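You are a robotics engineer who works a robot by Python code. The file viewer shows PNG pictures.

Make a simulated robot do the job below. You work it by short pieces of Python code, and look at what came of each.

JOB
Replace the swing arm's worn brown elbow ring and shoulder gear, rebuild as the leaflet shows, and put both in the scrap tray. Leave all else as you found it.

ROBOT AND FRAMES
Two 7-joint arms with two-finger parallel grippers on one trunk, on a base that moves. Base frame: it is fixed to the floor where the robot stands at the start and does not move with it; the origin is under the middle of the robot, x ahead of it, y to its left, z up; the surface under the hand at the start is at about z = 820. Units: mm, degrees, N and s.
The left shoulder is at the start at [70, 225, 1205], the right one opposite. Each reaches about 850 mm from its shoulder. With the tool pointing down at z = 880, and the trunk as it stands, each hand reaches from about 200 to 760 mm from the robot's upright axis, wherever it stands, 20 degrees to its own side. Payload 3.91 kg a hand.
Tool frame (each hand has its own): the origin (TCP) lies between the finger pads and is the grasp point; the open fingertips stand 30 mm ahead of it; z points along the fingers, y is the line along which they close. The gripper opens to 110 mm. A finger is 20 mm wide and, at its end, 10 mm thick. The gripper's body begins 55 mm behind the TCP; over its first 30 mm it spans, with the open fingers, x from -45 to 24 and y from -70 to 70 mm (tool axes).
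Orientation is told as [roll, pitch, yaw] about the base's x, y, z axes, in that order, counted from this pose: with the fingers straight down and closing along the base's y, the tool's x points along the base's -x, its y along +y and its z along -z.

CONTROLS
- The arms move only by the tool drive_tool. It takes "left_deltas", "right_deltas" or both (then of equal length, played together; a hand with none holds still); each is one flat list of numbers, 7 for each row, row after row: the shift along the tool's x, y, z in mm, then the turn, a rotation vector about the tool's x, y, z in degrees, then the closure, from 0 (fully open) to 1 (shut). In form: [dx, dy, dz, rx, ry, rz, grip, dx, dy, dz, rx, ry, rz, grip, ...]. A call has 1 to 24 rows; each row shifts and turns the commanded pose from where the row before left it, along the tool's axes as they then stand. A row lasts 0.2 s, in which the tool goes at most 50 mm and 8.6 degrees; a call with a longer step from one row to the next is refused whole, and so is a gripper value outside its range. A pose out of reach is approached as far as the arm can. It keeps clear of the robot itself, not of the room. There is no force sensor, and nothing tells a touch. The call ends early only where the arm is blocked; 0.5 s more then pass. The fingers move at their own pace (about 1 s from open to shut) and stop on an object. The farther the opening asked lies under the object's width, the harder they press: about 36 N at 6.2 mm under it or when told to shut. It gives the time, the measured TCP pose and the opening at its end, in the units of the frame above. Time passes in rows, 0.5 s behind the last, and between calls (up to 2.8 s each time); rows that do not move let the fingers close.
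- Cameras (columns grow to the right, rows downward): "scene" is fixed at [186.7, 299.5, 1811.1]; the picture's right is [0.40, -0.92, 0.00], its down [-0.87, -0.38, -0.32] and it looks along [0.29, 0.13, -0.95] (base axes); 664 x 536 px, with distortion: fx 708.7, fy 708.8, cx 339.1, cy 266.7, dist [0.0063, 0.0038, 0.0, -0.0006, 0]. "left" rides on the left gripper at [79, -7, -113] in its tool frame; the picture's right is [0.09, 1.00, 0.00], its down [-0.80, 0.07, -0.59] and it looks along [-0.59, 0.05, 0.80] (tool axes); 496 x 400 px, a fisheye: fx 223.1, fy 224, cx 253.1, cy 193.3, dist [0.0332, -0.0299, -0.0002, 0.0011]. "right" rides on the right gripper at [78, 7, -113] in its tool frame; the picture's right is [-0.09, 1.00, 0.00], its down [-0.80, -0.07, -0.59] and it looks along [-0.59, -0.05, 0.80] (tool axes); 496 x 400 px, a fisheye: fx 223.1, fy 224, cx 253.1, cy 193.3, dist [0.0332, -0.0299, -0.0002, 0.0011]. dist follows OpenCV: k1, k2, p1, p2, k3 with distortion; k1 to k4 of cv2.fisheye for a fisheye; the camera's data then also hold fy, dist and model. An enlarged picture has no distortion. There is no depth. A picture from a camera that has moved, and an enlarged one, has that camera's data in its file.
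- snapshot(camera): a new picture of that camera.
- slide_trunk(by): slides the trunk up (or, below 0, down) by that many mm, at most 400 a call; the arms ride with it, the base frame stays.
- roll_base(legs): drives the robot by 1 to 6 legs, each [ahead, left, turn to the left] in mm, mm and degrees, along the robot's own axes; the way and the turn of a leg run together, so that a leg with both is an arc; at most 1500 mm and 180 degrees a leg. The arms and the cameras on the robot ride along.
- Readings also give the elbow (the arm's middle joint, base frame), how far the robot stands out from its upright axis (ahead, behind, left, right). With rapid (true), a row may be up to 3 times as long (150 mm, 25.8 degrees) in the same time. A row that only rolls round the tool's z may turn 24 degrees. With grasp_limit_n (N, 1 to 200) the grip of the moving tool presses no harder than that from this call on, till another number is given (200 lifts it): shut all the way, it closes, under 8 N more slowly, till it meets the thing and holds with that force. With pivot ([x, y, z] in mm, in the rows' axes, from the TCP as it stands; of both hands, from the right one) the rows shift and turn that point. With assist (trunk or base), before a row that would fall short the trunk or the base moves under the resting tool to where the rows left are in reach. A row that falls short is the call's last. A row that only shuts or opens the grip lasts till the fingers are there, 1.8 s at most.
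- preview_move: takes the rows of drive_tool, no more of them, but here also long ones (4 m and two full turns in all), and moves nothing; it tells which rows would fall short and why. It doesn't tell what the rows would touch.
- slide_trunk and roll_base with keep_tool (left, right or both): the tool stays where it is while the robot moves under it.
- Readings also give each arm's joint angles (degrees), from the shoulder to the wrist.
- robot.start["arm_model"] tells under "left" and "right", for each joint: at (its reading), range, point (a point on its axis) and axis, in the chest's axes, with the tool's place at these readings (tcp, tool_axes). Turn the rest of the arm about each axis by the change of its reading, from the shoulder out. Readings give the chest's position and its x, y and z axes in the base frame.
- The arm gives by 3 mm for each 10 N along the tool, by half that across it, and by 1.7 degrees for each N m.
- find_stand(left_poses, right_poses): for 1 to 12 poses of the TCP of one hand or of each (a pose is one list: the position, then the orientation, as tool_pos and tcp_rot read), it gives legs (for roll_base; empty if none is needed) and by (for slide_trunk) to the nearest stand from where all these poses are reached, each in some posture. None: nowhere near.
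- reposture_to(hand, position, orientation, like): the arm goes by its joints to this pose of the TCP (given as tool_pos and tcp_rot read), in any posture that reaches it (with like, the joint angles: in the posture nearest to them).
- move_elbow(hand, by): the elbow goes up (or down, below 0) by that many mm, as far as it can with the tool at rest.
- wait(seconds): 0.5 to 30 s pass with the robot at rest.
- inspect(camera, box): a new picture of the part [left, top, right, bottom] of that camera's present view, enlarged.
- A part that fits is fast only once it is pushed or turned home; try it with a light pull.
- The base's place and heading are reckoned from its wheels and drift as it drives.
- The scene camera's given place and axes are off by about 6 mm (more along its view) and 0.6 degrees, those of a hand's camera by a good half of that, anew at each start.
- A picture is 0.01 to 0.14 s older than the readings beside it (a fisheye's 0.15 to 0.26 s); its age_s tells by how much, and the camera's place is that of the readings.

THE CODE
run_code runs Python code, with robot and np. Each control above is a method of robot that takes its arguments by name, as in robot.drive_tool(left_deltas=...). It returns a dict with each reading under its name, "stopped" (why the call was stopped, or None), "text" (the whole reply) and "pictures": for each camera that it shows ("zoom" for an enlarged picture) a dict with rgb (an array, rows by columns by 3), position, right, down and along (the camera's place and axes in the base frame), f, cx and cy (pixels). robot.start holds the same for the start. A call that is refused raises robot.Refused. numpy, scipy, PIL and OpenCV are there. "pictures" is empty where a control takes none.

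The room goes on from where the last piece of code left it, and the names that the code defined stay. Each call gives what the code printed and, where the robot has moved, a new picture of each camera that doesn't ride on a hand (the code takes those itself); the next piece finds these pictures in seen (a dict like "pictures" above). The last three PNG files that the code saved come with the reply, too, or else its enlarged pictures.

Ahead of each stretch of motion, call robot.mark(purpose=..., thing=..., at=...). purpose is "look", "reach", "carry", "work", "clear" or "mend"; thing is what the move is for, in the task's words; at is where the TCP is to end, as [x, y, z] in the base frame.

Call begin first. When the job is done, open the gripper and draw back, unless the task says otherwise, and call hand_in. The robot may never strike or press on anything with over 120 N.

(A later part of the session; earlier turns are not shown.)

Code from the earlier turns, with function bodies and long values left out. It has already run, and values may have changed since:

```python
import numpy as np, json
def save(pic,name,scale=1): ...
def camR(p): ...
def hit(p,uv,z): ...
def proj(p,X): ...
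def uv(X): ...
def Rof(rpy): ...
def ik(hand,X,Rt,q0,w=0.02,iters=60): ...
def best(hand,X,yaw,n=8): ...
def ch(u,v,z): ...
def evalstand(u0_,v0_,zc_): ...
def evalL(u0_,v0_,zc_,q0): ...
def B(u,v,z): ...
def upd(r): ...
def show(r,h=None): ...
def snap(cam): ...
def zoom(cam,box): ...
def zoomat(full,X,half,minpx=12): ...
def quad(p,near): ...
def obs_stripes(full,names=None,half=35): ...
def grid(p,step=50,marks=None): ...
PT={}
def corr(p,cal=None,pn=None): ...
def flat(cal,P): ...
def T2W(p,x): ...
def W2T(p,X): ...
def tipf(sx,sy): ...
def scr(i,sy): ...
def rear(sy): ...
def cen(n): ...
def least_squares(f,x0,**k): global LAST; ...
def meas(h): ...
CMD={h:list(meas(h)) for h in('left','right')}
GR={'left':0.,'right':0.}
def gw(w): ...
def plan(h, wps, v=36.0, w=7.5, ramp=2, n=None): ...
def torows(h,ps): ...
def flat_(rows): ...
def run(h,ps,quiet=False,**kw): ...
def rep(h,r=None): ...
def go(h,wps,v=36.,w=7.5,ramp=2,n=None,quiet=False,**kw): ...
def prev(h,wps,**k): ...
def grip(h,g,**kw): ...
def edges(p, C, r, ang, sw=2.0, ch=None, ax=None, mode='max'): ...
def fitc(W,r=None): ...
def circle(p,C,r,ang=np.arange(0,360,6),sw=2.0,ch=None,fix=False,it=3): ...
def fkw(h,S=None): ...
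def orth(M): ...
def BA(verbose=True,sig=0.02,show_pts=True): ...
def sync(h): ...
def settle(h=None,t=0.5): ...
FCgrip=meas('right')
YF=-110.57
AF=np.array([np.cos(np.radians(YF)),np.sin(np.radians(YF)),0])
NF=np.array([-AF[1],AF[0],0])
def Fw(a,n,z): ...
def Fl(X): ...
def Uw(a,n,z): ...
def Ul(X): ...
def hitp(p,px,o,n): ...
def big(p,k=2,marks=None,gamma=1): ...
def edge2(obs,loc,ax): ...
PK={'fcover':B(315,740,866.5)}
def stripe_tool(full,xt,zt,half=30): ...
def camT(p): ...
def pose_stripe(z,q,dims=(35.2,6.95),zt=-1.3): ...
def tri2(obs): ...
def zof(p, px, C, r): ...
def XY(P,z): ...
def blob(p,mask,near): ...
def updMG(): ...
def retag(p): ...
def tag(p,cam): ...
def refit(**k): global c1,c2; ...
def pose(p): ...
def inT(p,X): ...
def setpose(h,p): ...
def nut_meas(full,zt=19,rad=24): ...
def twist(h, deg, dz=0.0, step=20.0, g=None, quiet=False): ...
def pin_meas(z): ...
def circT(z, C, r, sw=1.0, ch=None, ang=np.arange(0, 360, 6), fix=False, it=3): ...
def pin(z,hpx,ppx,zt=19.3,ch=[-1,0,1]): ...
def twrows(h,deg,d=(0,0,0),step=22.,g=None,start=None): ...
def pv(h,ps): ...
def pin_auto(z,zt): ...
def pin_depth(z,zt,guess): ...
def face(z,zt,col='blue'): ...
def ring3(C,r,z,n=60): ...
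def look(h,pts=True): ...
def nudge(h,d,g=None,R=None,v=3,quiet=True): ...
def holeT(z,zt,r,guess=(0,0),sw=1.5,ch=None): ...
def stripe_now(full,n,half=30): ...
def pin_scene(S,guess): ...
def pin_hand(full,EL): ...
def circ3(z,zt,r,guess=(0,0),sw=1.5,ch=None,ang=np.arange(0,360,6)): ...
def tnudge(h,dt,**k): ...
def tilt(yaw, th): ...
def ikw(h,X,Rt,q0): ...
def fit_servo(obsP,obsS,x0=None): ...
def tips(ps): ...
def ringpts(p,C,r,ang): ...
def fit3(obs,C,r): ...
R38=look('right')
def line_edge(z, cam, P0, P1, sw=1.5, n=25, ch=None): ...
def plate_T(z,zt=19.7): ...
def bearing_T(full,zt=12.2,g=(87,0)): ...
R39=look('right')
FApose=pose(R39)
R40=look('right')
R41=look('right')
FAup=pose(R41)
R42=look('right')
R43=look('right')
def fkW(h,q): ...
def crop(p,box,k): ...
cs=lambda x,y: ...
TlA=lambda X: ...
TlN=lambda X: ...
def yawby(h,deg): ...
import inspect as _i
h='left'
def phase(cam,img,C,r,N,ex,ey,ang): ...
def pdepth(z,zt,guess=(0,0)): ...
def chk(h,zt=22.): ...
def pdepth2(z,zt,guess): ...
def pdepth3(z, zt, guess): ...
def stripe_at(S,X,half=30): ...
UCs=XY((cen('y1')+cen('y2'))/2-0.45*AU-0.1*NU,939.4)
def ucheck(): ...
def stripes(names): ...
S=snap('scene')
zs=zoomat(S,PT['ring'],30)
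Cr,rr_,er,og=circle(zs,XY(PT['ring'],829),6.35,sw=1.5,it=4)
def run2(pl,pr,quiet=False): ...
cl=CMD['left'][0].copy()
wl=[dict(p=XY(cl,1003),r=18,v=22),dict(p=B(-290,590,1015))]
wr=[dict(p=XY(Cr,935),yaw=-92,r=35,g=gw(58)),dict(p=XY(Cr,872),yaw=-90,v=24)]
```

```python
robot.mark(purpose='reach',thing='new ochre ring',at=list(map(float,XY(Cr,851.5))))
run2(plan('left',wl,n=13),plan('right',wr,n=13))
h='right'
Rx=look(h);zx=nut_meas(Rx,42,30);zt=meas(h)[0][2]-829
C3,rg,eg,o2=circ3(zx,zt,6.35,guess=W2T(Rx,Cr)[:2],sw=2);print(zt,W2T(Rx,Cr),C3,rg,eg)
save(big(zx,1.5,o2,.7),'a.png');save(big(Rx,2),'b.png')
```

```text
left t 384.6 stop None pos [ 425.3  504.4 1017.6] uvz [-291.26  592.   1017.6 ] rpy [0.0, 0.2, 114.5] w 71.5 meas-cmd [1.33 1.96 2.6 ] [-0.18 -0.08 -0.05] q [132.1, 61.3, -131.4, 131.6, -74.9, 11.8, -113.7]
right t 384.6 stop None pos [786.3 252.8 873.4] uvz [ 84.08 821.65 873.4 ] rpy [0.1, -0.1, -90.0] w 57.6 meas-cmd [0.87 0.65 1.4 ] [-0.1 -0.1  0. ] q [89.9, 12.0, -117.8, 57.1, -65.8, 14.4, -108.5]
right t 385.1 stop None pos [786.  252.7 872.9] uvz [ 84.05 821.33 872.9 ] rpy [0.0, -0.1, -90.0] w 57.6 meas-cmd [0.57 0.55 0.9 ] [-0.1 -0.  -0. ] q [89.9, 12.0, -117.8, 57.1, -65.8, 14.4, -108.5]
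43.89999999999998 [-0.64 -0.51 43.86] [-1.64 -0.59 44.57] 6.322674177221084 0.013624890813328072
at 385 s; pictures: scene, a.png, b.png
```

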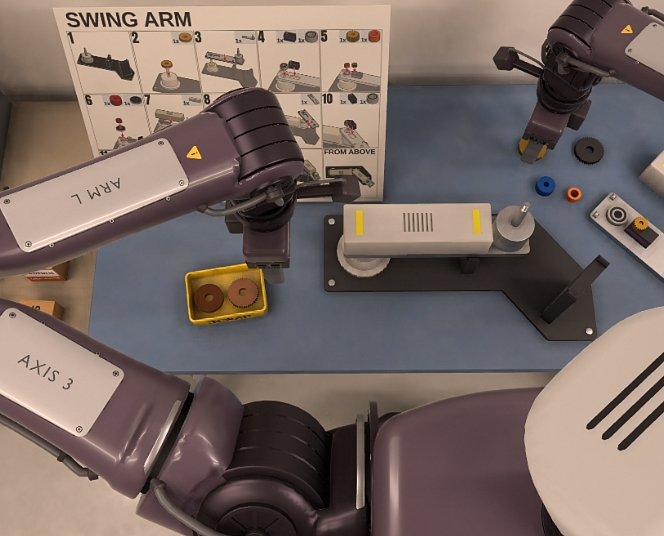

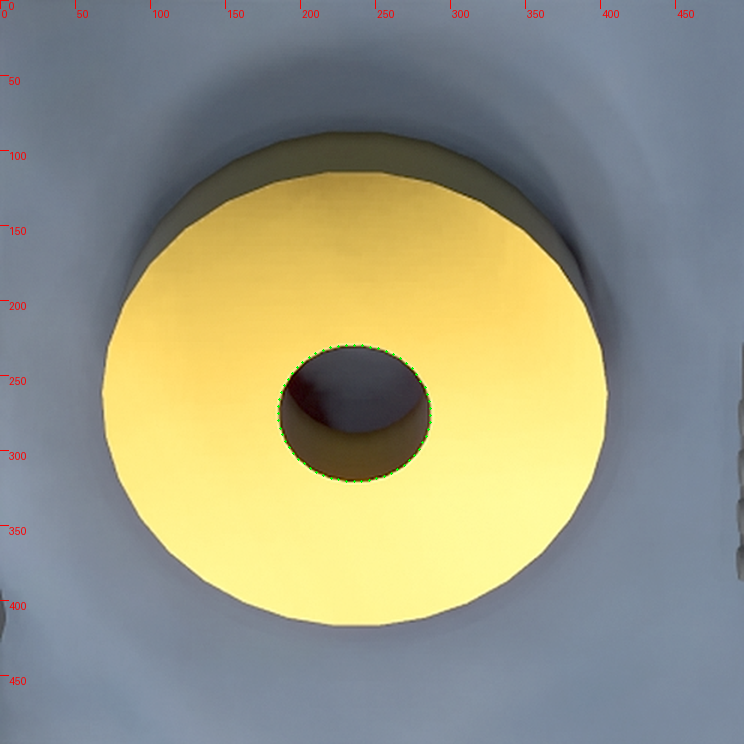

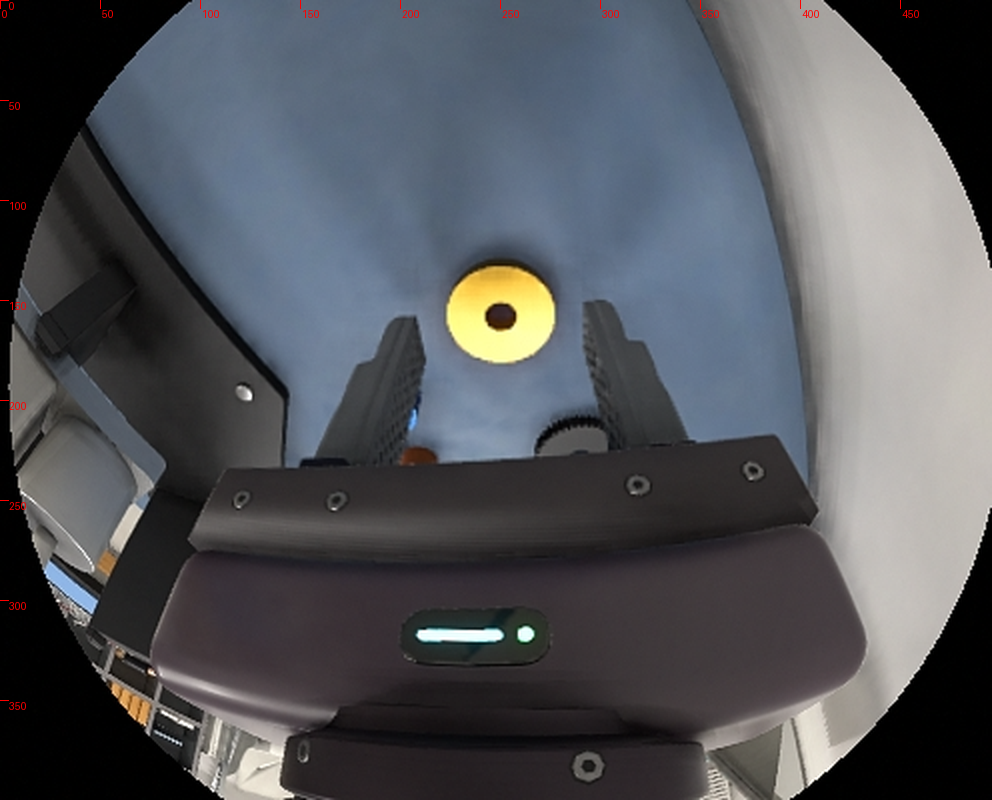

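```python
tnudge(h,[-1.4,-.6,20.6],v=8)
grip(h,1.0)
Rx=snap(h);zx=nut_meas(Rx,23,26)
RGt,rg,eg,o2=circ3(zx,23.5,6.35,sw=2);print(RGt,rg,eg)
S=snap('scene');EL3=pin_scene(S,PT['EL2']);print(Ul(EL3))
```

```text
right t 388.9 stop None pos [785.1 252.5 854.2] uvz [ 83.87 820.43 854.2 ] rpy [0.1, 0.0, -90.0] w 40.3 meas-cmd [0.27 1.75 2.8 ] [ 0.  -0.1 -0. ] q [87.7, 11.4, -118.5, 55.4, -63.9, 13.9, -109.0]
[-0.16 -0.08 24.6 ] 6.298051666707908 0.016061477490048492
pin [ 602.91  241.28 1000.65] [ -45.19   -0.1  1000.65] 2.95 0.015
[ 130.19    0.8  1000.65]
at 389 s; pictures: scene, 902_zoom.png, 904_zoom.png
```

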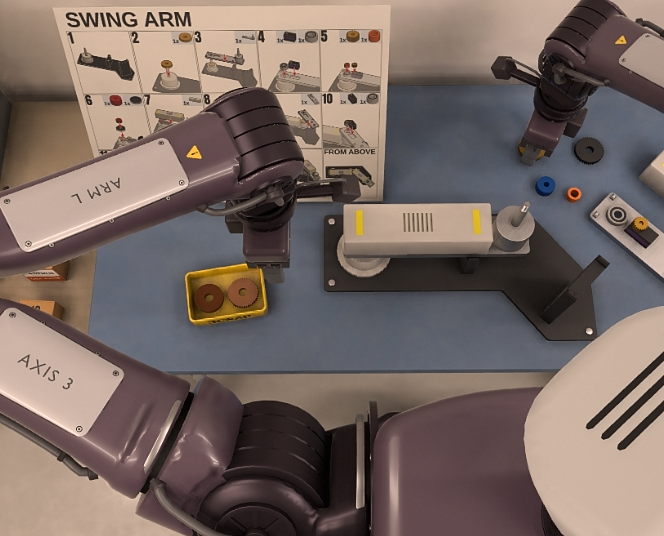

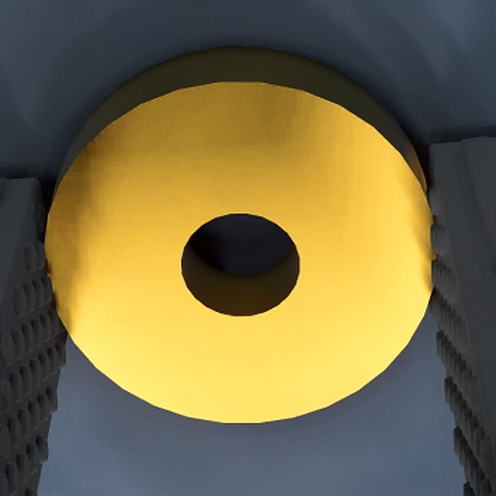

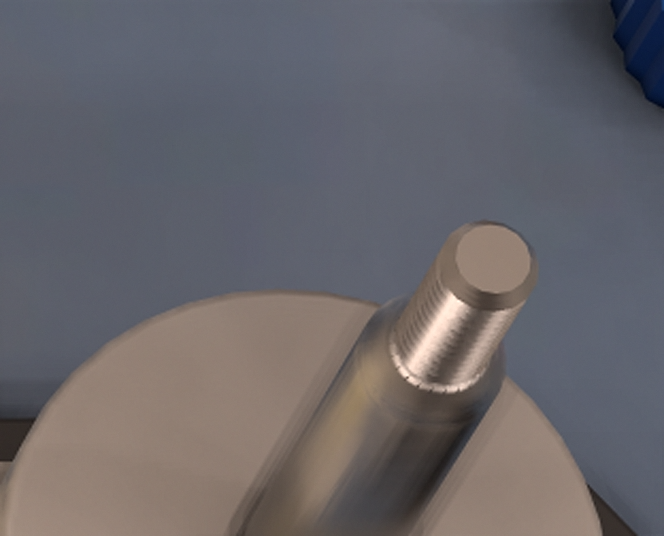

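```python
EL=EL3.copy();c0=CMD[h][0].copy()
robot.mark(purpose='carry',thing='new ochre ring',at=list(map(float,XY(EL,969))))
T0=XY(EL,1037.3)-np.array([.3,1.,1.8])
wps=[dict(p=XY(c0,885),v=22),dict(p=B(75,790,1055),yaw=-80,r=80),dict(p=XY(T0,1058),yaw=-65.6,r=12),dict(p=T0,v=14)]
prev(h,wps+[dict(p=XY(T0,965))]);go(h,wps)
Rx=look(h);zx=nut_meas(Rx,27,16)
C3,rg,eg,o2=circ3(zx,24.6,6.35,sw=1);PinT=W2T(Rx,EL);print(C3,rg,eg,'pin by readings',PinT)
a=np.radians(np.arange(0,360,15))
save(big(zx,1.5,proj(camT(zx),PinT+3*np.c_[np.cos(a),np.sin(a),0*a]),.6),'a.png');save(big(Rx,2),'b.png')
```

```text
16 rows: every row is in reach
right t 392.1 stop None pos [ 601.4  240.5 1037.5] uvz [  21.13  647.36 1037.5 ] rpy [0.2, 0.2, -65.3] w 40.3 meas-cmd [-1.21  0.22  2.  ] [ 0.27 -0.1   0.3 ] q [118.9, 22.7, -113.2, 111.4, -69.4, 20.2, -94.4]
right t 392.6 stop None pos [ 601.7  240.4 1037.6] uvz [  21.34  647.59 1037.6 ] rpy [0.2, 0.2, -65.4] w 40.3 meas-cmd [-0.91  0.12  2.1 ] [ 0.26 -0.1   0.2 ] q [118.9, 22.7, -113.3, 111.4, -69.4, 20.2, -94.4]
[ 0.   -0.04 24.29] 6.364595678617204 0.014689444323654488 pin by readings [ 0.77  1.33 36.42]
at 393 s; pictures: scene, a.png, b.png
```

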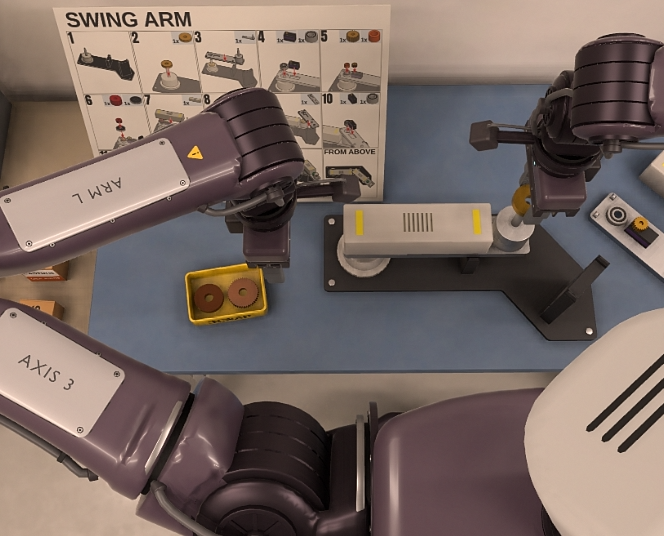

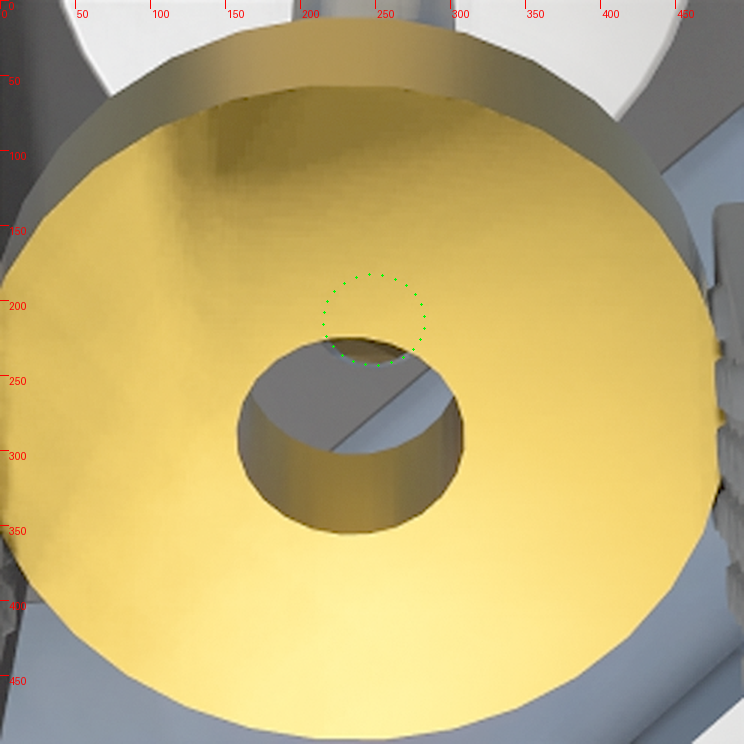

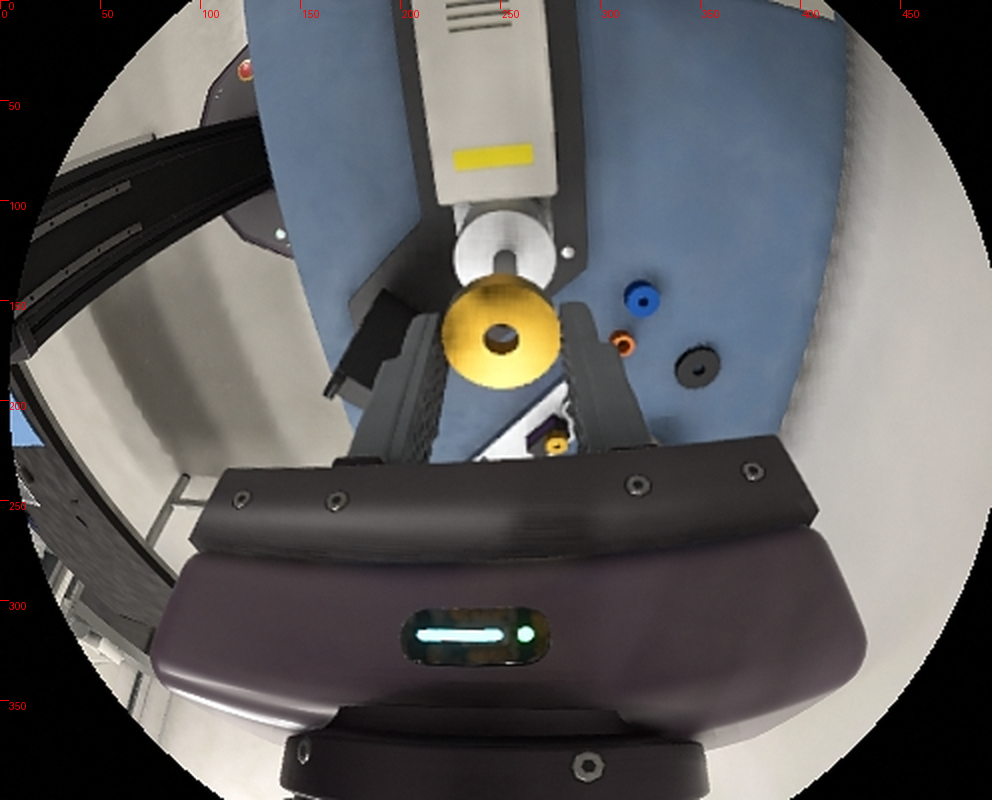

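```python
c0=CMD[h][0].copy();dd_=CMD[h][1]@np.array([.8,1.3,0])
go(h,[dict(p=c0+dd_+[0,0,-2.5]),dict(p=c0+dd_+[0,0,-18.5])],v=5,ramp=1.5)
Rx=look(h);zx=nut_meas(Rx,21,16);zt=meas(h)[0][2]-EL[2]
Pt,rp,ep,o1=circT(zx,W2T(Rx,EL),2.96,1.5,ch=[0,0,-1],it=4);print('pin top',W2T(Rx,EL),Pt,rp,ep)
C3,rg,eg,o2=circT(zx,[0,0,24.3],6.35,.5,ang=np.r_[-120:121:6]);print(C3,rg,eg)
save(big(zx,1.5,np.r_[o1,o2],.8),'a.png')
```

```text
right t 394.0 stop None pos [ 602.7  240.8 1017.6] uvz [  21.38  648.67 1017.6 ] rpy [0.2, 0.1, -65.4] w 40.3 meas-cmd [-0.77 -0.75  0.6 ] [ 0.17 -0.14  0.2 ] q [116.7, 22.2, -114.6, 110.9, -68.0, 17.7, -94.5]
right t 394.5 stop None pos [ 602.7  240.9 1017.8] uvz [  21.28  648.71 1017.8 ] rpy [0.2, 0.2, -65.4] w 40.3 meas-cmd [-0.77 -0.65  0.8 ] [ 0.26 -0.1   0.2 ] q [116.7, 22.2, -114.6, 110.9, -68.1, 17.7, -94.5]
pin top [ 0.14  0.45 17.45] [ 1.    0.19 17.45] 2.9520786775990833 0.01417937301444061
[ 0.02 -0.03 24.3 ] 6.351132549313638 0.01931967385091493
at 394 s; pictures: scene, a.png
```

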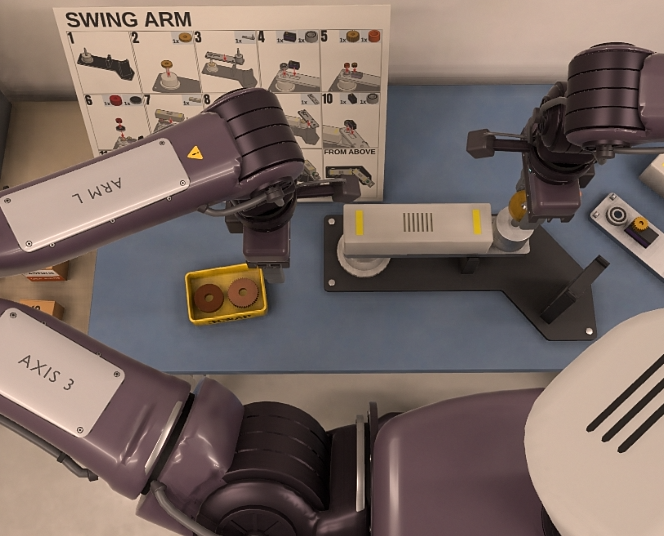

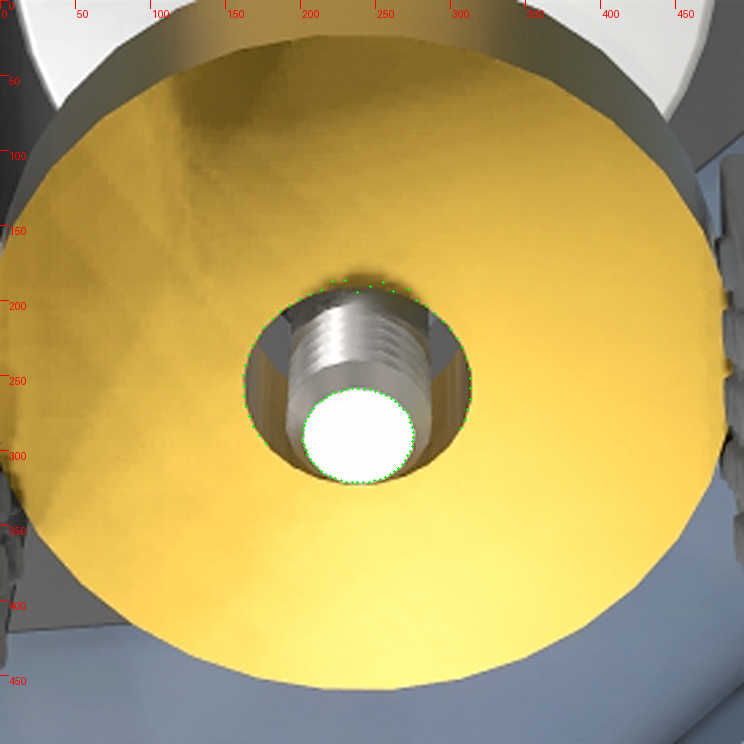

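```python
c0=CMD[h][0].copy();dd_=CMD[h][1]@np.array([.7,.2,0])
go(h,[dict(p=c0+dd_+[0,0,-3]),dict(p=c0+dd_+[0,0,-14],v=4),dict(p=c0+dd_+[0,0,-44],v=7)],v=4,ramp=1.5)
Rx=look(h);zx=nut_meas(Rx,10,40)
C3,rg,eg,o2=circT(zx,[0,0,24.3],21,1,ang=np.r_[-50:51:3,130:231:3]);print(C3,rg,eg)
save(big(zx,1.5,o2,.8),'a.png');S=snap('scene');save(big(zoomat(S,XY(EL,950),45),1.3),'b.png')
```

```text
right t 396.8 stop None pos [602.  241.1 974.6] uvz [ 20.82 648.15 974.6 ] rpy [0.3, 0.0, -65.4] w 40.3 meas-cmd [-1.36 -1.17  1.6 ] [ 0.12 -0.27  0.2 ] q [112.0, 20.2, -118.2, 109.3, -64.2, 12.6, -94.5]
right t 397.3 stop None pos [602.  241.1 974.6] uvz [ 20.82 648.15 974.6 ] rpy [0.3, 0.0, -65.4] w 40.3 meas-cmd [-1.36 -1.17  1.6 ] [ 0.12 -0.27  0.2 ] q [112.0, 20.2, -118.2, 109.3, -64.2, 12.6, -94.5]
[ 0.02 -0.08 24.3 ] 20.923472073616438 0.04408961875708428
at 397 s; pictures: scene, a.png, b.png
```

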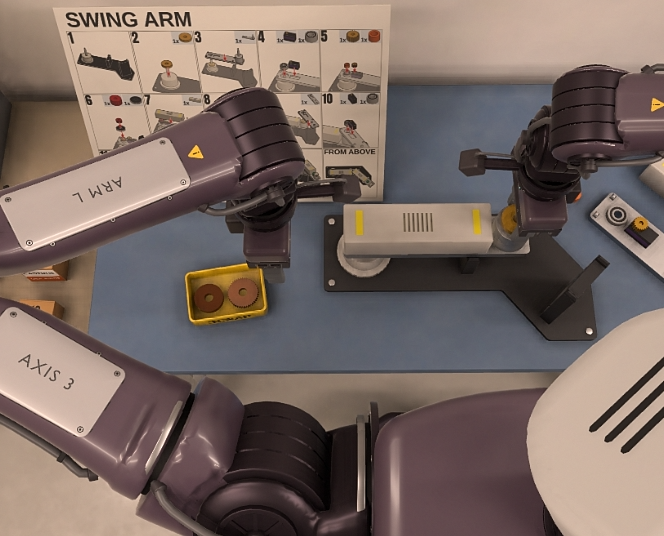

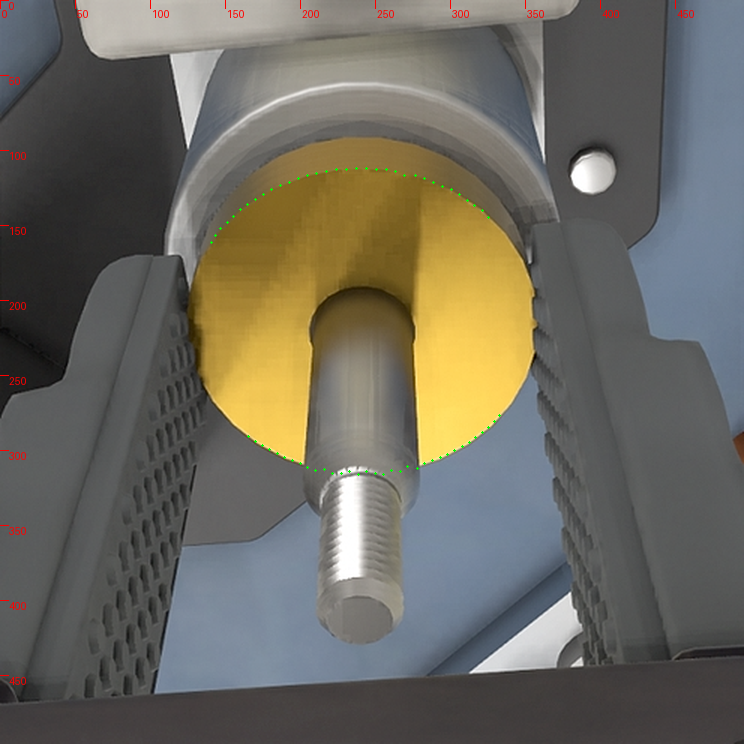

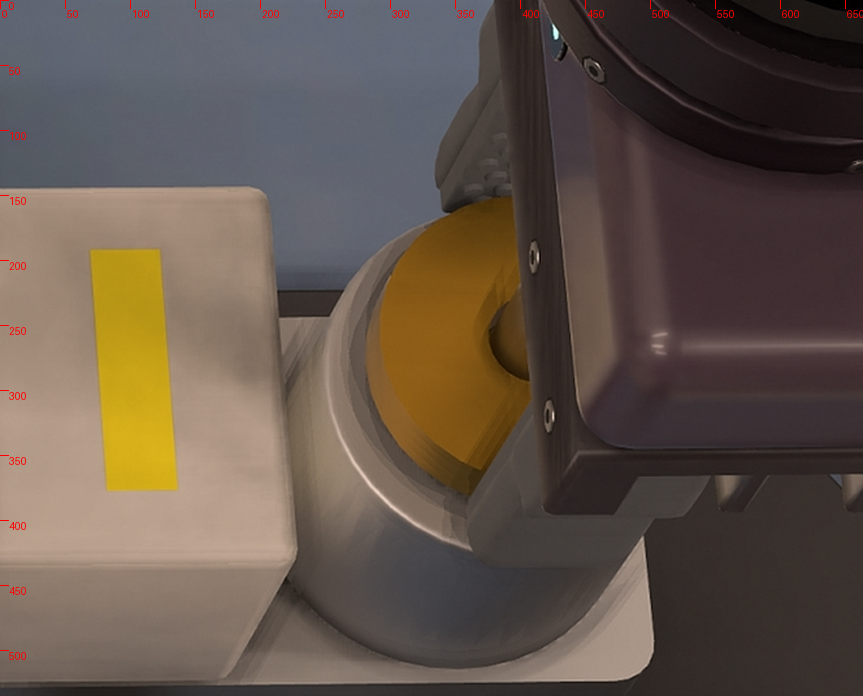

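```python
robot.mark(purpose='work',thing='new ochre ring',at=list(map(float,XY(EL,968.5))))
nudge(h,[0,0,-10],v=2.5,quiet=False)
Rx=look(h);zx=nut_meas(Rx,10,40)
C3,rg,eg,o2=circT(zx,[0,0,24.3],21,1,ang=np.r_[-50:51:3,130:231:3]);print(C3,rg,eg)
save(big(zx,1.5,o2,.8),'a.png');S=snap('scene');save(big(zoomat(S,XY(EL,945),45),1.3),'b.png')
```

```text
right t 398.6 stop None pos [602.8 241.4 968.6] uvz [ 20.87 649.   968.6 ] rpy [0.2, 0.1, -65.3] w 40.3 meas-cmd [-0.56 -0.87  5.6 ] [ 0.17 -0.14  0.3 ] q [111.1, 20.2, -118.7, 108.8, -63.6, 11.9, -95.0]
right t 399.1 stop None pos [602.8 241.4 968.6] uvz [ 20.87 649.   968.6 ] rpy [-0.1, 0.2, -65.5] w 40.3 meas-cmd [-0.56 -0.87  5.6 ] [0.14 0.17 0.1 ] q [111.1, 20.2, -118.7, 108.8, -63.6, 12.0, -95.0]
[ 0.03 -0.07 24.3 ] 20.951434710391535 0.04562246076243959
at 399 s; pictures: scene, a.png, b.png
```

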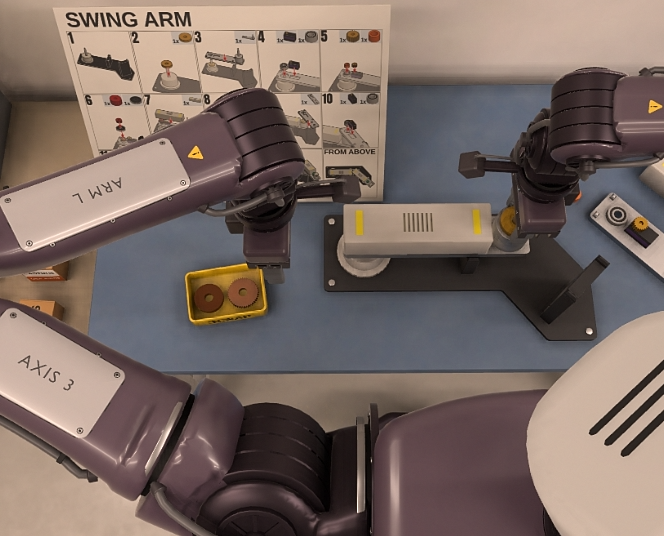

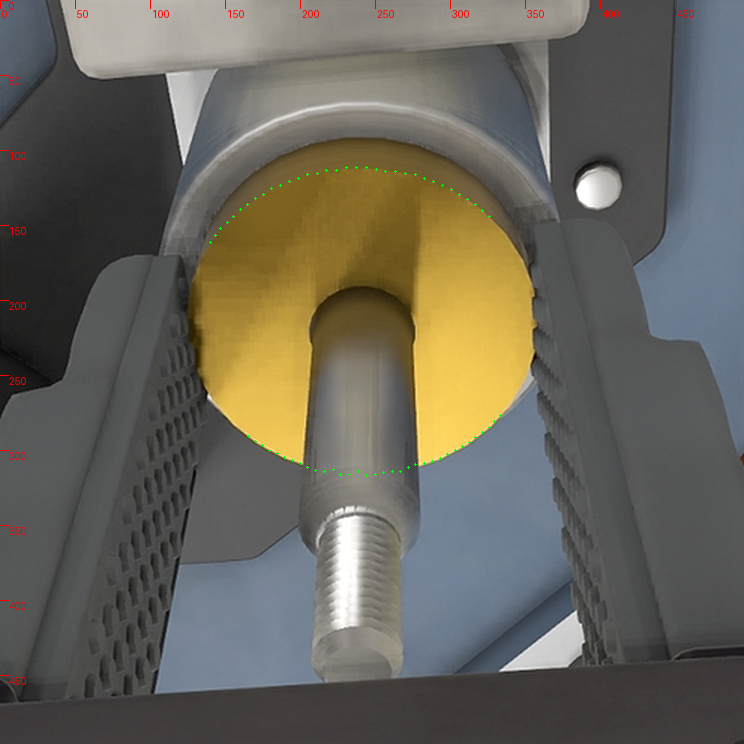

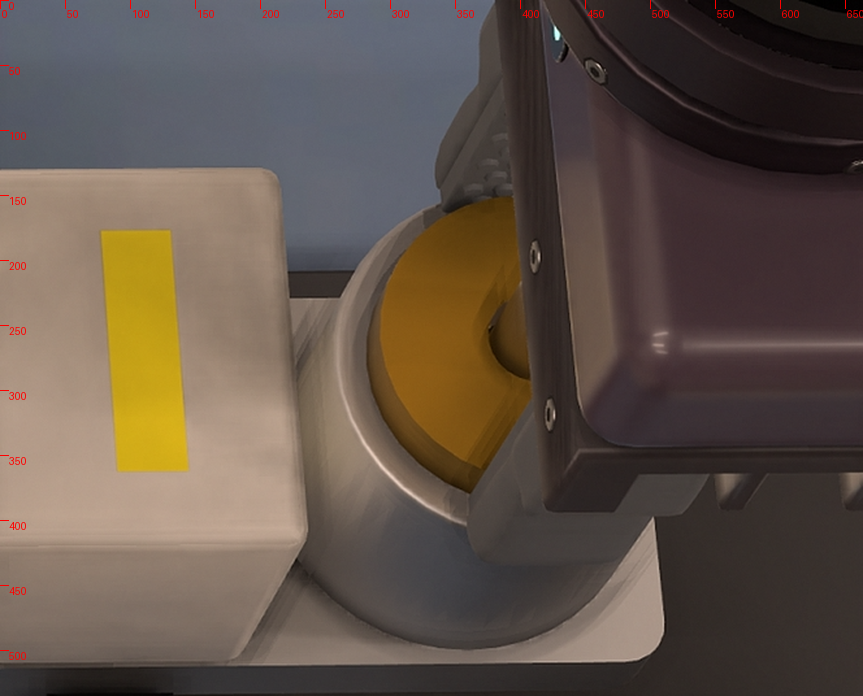

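```python
robot.mark(purpose='clear',thing='new ochre ring',at=list(map(float,XY(EL,1045))))
nudge(h,[0,0,3.5],v=3)
grip(h,gw(56))
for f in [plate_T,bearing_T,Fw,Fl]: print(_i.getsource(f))
print(FApose,FCgrip,AF,NF,YF,Fl(EL))
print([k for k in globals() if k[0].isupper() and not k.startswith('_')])
```

```text
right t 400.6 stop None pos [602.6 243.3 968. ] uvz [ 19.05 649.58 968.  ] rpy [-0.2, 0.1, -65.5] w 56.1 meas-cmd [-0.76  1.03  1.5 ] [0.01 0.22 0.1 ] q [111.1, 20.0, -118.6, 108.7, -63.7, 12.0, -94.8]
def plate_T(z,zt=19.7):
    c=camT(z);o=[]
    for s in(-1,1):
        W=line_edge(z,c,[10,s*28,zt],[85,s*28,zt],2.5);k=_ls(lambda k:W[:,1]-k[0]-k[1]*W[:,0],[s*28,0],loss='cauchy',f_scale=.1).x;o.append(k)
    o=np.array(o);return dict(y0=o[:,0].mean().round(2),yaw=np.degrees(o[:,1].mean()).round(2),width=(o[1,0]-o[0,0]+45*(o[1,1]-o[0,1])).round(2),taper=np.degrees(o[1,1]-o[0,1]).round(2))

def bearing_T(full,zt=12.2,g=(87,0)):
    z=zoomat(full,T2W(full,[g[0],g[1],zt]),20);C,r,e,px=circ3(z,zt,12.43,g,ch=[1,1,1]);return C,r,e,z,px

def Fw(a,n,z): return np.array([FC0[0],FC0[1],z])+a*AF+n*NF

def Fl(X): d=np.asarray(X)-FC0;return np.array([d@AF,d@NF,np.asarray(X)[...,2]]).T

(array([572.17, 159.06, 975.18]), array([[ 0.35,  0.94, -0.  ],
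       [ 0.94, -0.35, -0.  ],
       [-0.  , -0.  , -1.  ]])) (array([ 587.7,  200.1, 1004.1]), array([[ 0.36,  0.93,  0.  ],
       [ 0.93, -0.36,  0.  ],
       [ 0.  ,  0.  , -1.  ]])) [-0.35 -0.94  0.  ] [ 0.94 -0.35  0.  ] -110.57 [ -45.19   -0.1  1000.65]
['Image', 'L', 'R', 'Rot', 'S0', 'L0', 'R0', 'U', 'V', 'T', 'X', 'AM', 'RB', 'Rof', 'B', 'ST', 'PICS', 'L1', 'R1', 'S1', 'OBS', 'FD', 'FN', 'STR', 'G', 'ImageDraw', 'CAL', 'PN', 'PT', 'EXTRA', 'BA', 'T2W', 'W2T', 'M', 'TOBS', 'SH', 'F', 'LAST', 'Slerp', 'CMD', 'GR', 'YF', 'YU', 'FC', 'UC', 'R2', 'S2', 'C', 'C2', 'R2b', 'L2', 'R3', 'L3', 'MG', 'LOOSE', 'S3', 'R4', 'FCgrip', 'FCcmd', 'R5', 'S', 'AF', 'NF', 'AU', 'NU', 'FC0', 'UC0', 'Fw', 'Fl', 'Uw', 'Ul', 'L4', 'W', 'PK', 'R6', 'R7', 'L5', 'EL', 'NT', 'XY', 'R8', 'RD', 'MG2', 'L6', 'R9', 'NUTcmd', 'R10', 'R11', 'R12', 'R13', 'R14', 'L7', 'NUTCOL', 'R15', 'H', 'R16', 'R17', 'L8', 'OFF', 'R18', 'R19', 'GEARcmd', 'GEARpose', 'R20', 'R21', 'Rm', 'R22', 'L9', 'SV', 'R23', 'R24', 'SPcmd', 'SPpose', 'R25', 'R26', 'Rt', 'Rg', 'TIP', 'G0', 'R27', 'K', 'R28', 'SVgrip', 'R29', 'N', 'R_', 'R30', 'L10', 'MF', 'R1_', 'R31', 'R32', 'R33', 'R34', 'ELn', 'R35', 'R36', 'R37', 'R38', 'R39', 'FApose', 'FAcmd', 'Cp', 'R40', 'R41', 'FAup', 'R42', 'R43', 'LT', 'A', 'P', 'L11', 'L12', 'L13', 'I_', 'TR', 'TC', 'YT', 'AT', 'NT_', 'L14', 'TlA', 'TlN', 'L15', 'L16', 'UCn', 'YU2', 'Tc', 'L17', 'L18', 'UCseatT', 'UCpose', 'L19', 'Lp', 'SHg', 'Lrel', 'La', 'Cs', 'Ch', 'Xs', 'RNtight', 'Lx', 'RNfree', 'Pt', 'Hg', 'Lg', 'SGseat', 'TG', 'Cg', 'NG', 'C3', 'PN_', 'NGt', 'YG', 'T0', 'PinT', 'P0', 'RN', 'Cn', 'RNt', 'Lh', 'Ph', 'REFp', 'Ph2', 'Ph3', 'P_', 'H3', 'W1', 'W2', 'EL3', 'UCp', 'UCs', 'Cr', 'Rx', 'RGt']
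at 401 s; pictures: scene
```

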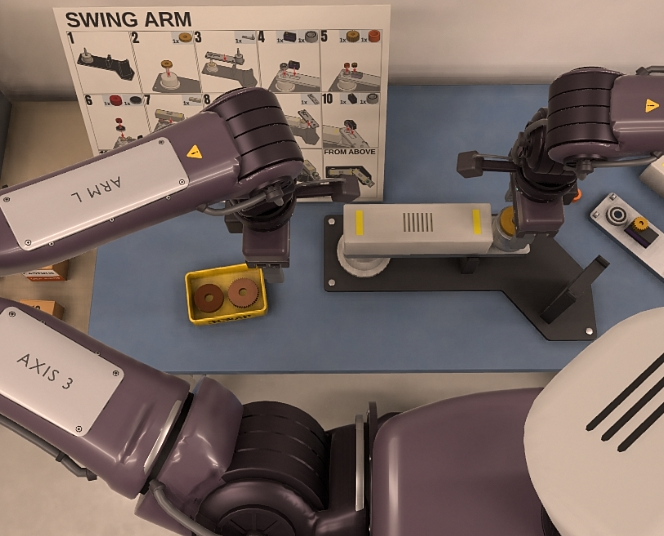

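```python
for n_ in['R39','R40','R41','R42','R43']:
    p_=globals()[n_];print(n_,p_['t'],p_['tp'],p_['tr'])
save({'rgb':np.vstack([np.hstack([R39['rgb'],R40['rgb'],R41['rgb']]),np.hstack([R42['rgb'],R43['rgb'],R38['rgb']])])},'a.png')
S=snap('scene');Bg=XY(PK['fore']-87*AF,839.5);zs=zoomat(S,Bg,40)
Cb,rb,eb,ob=circle(zs,Bg,12.43,sw=2.5,ch=[1,1,1],it=5);print(Cb,rb,eb,Cb+87.1*AF,FAup)
save(big(zs,1.3,ob),'b.png')
```

```text
R39 165.6 [572.21 159.05 975.11] [   0.     -0.22 -110.48]
R40 167.7 [572.72 159.23 986.92] [  -0.02   -0.3  -110.52]
R41 170.8 [ 573.1   159.28 1045.68] [  -0.03   -0.33 -110.8 ]
R42 176.0 [692.59  19.05 850.3 ] [   0.05   -0.32 -110.8 ]
R43 177.2 [692.43  18.3  849.54] [  -0.02   -0.3  -110.84]
[723.44 100.03 839.5 ] 12.418289791719856 0.027125599088799746 [692.84  18.48 839.5 ] (array([ 573.05,  159.29, 1045.75]), array([[ 0.36,  0.93, -0.  ],
       [ 0.93, -0.36, -0.01],
       [-0.01, -0.  , -1.  ]]))
at 401 s; pictures: a.png, b.png
```

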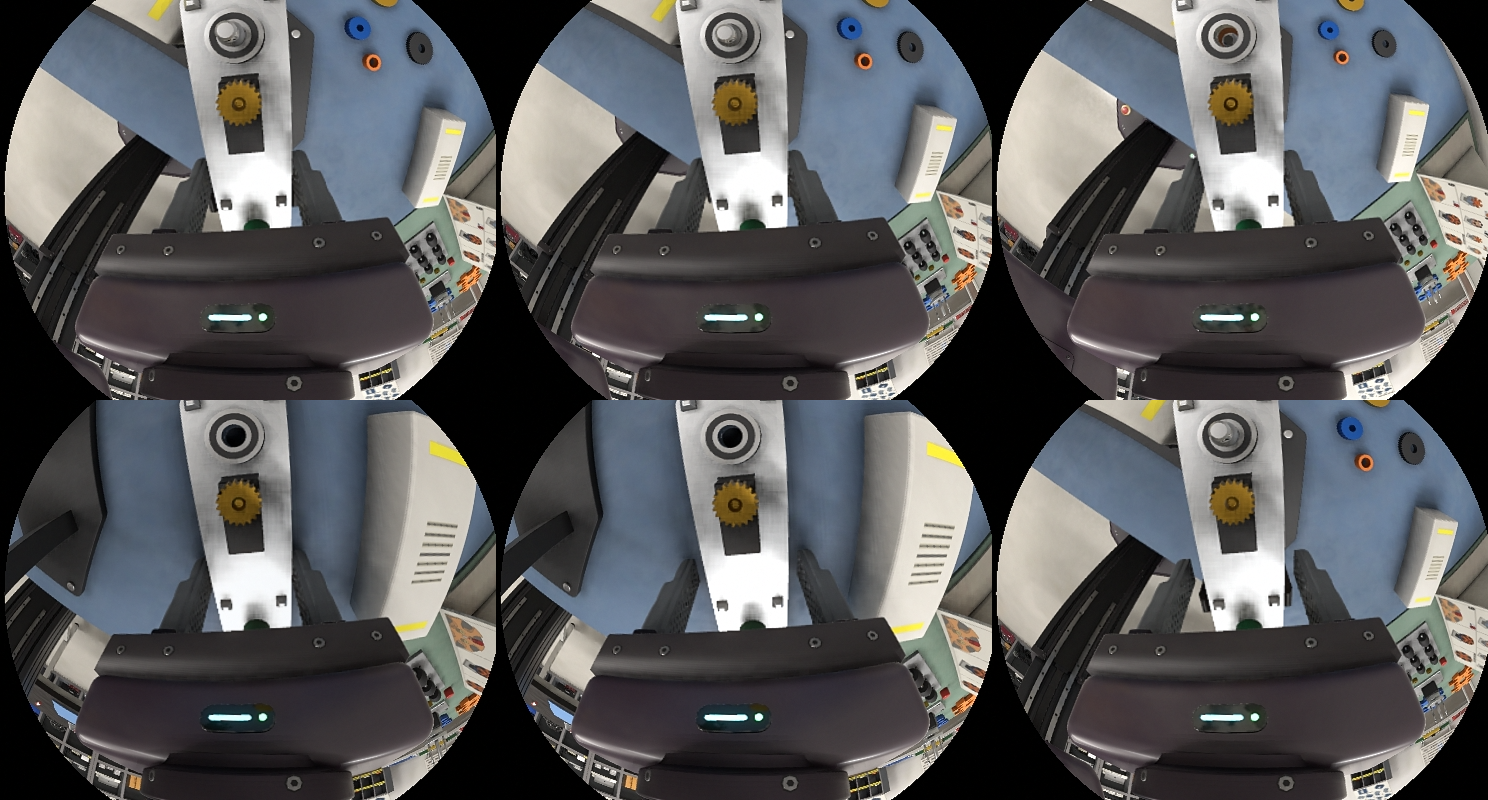

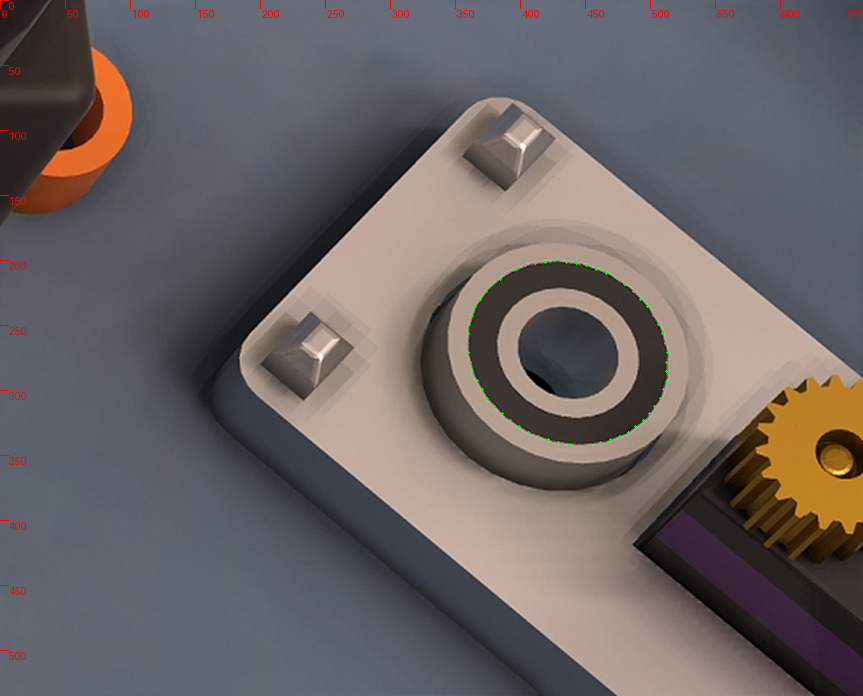

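```python
FG=XY(Cb+87.1*AF,851);c0=CMD[h][0].copy()
robot.mark(purpose='reach',thing='forearm',at=list(map(float,FG)))
T0=XY(FG,870)-np.array([0,.5,1.5])
wps=[dict(p=XY(c0,1048),r=12,v=22),dict(p=XY(T0,1030),yaw=-106,r=70,g=gw(72)),dict(p=XY(T0,915),yaw=-110.7),dict(p=T0,v=24)]
go(h,wps)
Rx=look(h);zt=meas(h)[0][2]-839.5
C,r_,e,z,px=bearing_T(Rx,zt);print(zt,C,r_,e)
zz=zoomat(Rx,T2W(Rx,[48,0,zt+7.5]),50);print(plate_T(zz,zt+7.5))
save(big(Rx,2),'a.png')
```

```text
right t 405.6 stop None pos [693.7  18.3 866.1] uvz [261.69 642.71 866.1 ] rpy [0.0, 0.2, -110.8] w 72.0 meas-cmd [ 0.86  0.32 -2.4 ] [ 0.19 -0.07 -0.1 ] q [98.7, 60.2, -124.4, 108.2, -62.8, -4.1, -90.4]
right t 406.1 stop None pos [693.7  18.3 866.2] uvz [261.69 642.71 866.2 ] rpy [0.0, 0.2, -110.8] w 72.0 meas-cmd [ 0.86  0.32 -2.3 ] [ 0.19 -0.07 -0.1 ] q [98.7, 60.2, -124.4, 108.2, -62.8, -4.1, -90.4]
26.700000000000045 [85.73  1.03 12.59] 13.860669338446016 0.17682637383648814
{'y0': np.float64(-1.23), 'yaw': np.float64(0.46), 'width': np.float64(55.03), 'taper': np.float64(-0.0)}
at 406 s; pictures: scene, a.png
```

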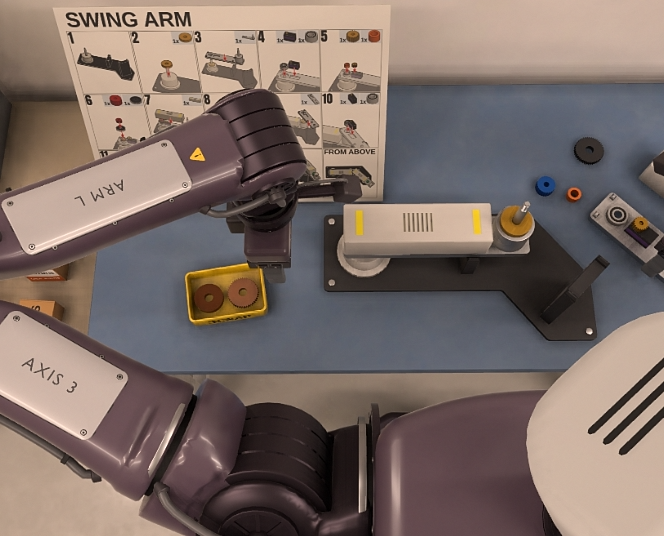

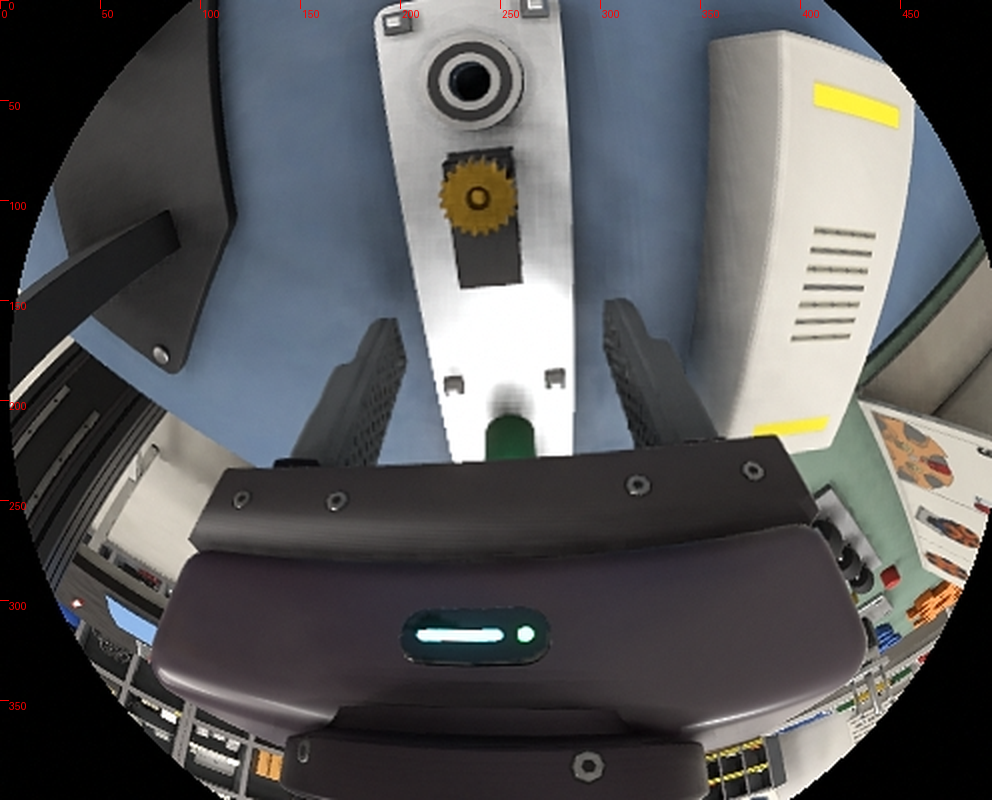

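```python
g=hit(camT(Rx),[235,40],zt);print(g)
C,r_,e,z,px=bearing_T(Rx,zt,g[:2]);print(C,r_,e)
save(big(z,1.5,px),'a.png')
zz=zoomat(Rx,T2W(Rx,[48,0,C[2]+7.5]),50);print(plate_T(zz,C[2]+7.5))
```

```text
[85.3  -0.69 26.7 ]
[85.14 -1.05 29.14] 12.21192517447814 0.024163677868068945
{'y0': np.float64(-1.37), 'yaw': np.float64(0.44), 'width': np.float64(55.97), 'taper': np.float64(-0.03)}
at 406 s; pictures: a.png
```

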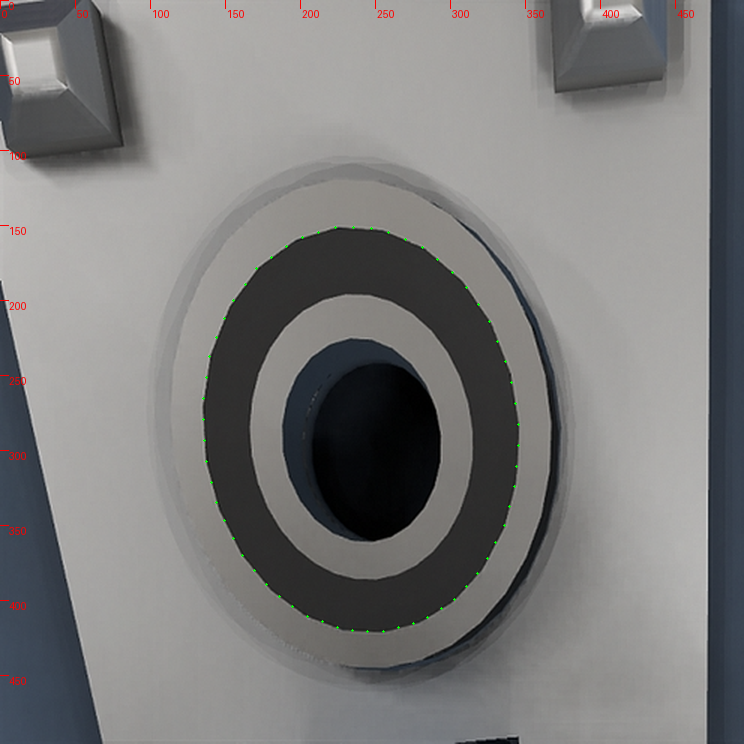

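```python
tnudge(h,[-1.9,-1.2,17.0],v=7,quiet=False)
Rx=look(h);C,r_,e,z,px=bearing_T(Rx,12,(87,0));print(C,r_,e)
```

```text
right t 407.2 stop None pos [692.2  17.1 851. ] uvz [262.19 640.85 851.  ] rpy [0.0, 0.2, -110.8] w 72.0 meas-cmd [ 1.16  0.47 -0.5 ] [ 0.19 -0.07 -0.1 ] q [94.1, 60.5, -121.7, 106.9, -62.1, -6.1, -91.7]
right t 407.7 stop None pos [692.2  17.3 851.1] uvz [262.   640.93 851.1 ] rpy [0.0, 0.2, -110.8] w 72.0 meas-cmd [ 1.16  0.67 -0.4 ] [ 0.19 -0.07 -0.1 ] q [94.1, 60.4, -121.7, 106.9, -62.0, -6.1, -91.7]
[87.45  0.29 12.2 ] 12.409324679502893 0.02888424733727124
at 408 s; pictures: scene, 947_zoom.png
```

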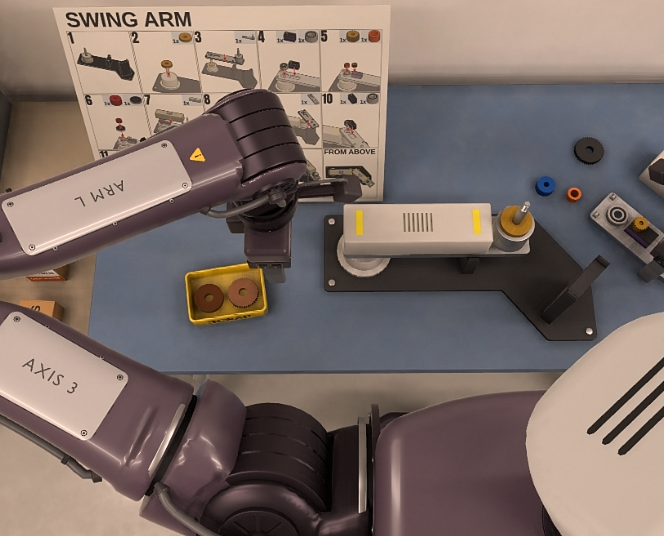

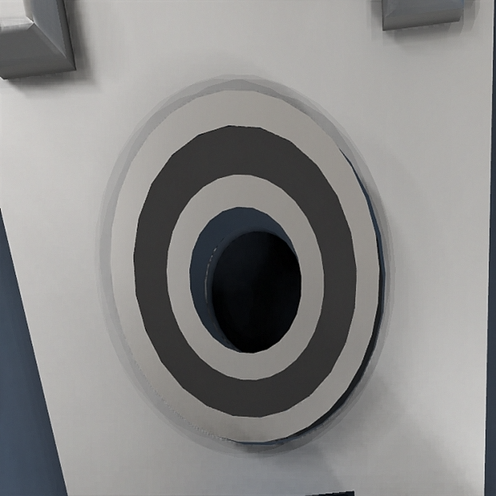

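```python
grip(h,1.0)
Rx=snap(h);Cb_,r_,e,z,px=bearing_T(Rx,12,(87,0));print(Cb_,r_,e)
S=snap('scene');EL=pin_scene(S,EL)
FT=XY(EL,1037.5)-Rof([0,0,YF])@np.array([Cb_[0],Cb_[1],0]);print(FT,Fl(FT))
robot.mark(purpose='carry',thing='forearm',at=list(map(float,XY(FT,976.5))))
c0=CMD[h][0].copy();T0=FT-np.array([0,0,1.])
wps=[dict(p=XY(c0,875),v=12),dict(p=XY(c0,1056),r=60,v=26),dict(p=XY(T0,1056),yaw=YF,r=10,v=24),dict(p=T0,v=10)]
prev(h,wps);go(h,wps,ramp=3)
Rx=look(h);Cb_,r_,e,z,px=bearing_T(Rx,12,(87,0));print(Cb_,r_,e,W2T(Rx,EL))
zz=zoomat(Rx,T2W(Rx,[48,0,Cb_[2]+7.5]),50);print(plate_T(zz,Cb_[2]+7.5))
zb=zoomat(Rx,T2W(Rx,[87,0,25]),11)
save(big(zb,1.5,proj(camT(zb),W2T(Rx,EL)+3*np.c_[np.cos(a),np.sin(a),0*a]),.6),'a.png');save(big(Rx,2),'b.png')
```

```text
right t 408.9 stop None pos [692.2  17.2 850.7] uvz [262.1  640.89 850.7 ] rpy [-0.1, 0.1, -110.8] w 55.3 meas-cmd [ 1.16  0.57 -0.8 ] [ 0.13  0.06 -0.1 ] q [94.0, 60.4, -121.7, 106.8, -62.1, -6.0, -91.8]
[87.6   0.28 11.7 ] 12.460656099234985 0.025273171229491354
pin [ 602.92  241.31 1000.65] [ -45.21   -0.1  1000.65] 2.96 0.015
[ 571.88  159.39 1037.5 ] [  42.38   -0.39 1037.5 ]
20 rows: every row is in reach
right t 413.8 stop None pos [ 571.8  159.2 1036.5] uvz [  83.71  587.61 1036.5 ] rpy [-0.1, 0.0, -110.7] w 55.3 meas-cmd [-0.08 -0.19  0.  ] [ 0.04  0.09 -0.13] q [124.6, 36.6, -115.8, 129.3, -69.6, 18.5, -46.3]
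right t 414.3 stop None pos [ 571.9  159.2 1036.5] uvz [  83.75  587.71 1036.5 ] rpy [-0.1, 0.0, -110.7] w 55.3 meas-cmd [ 0.02 -0.19  0.  ] [ 0.04  0.09 -0.13] q [124.6, 36.6, -115.8, 129.3, -69.6, 18.5, -46.3]
[87.63  0.27 11.7 ] 12.460481751884618 0.021707793669770936 [88.27 -0.06 36.14]
{'y0': np.float64(-0.06), 'yaw': np.float64(0.42), 'width': np.float64(55.86), 'taper': np.float64(0.01)}
at 414 s; pictures: scene, a.png, b.png
```

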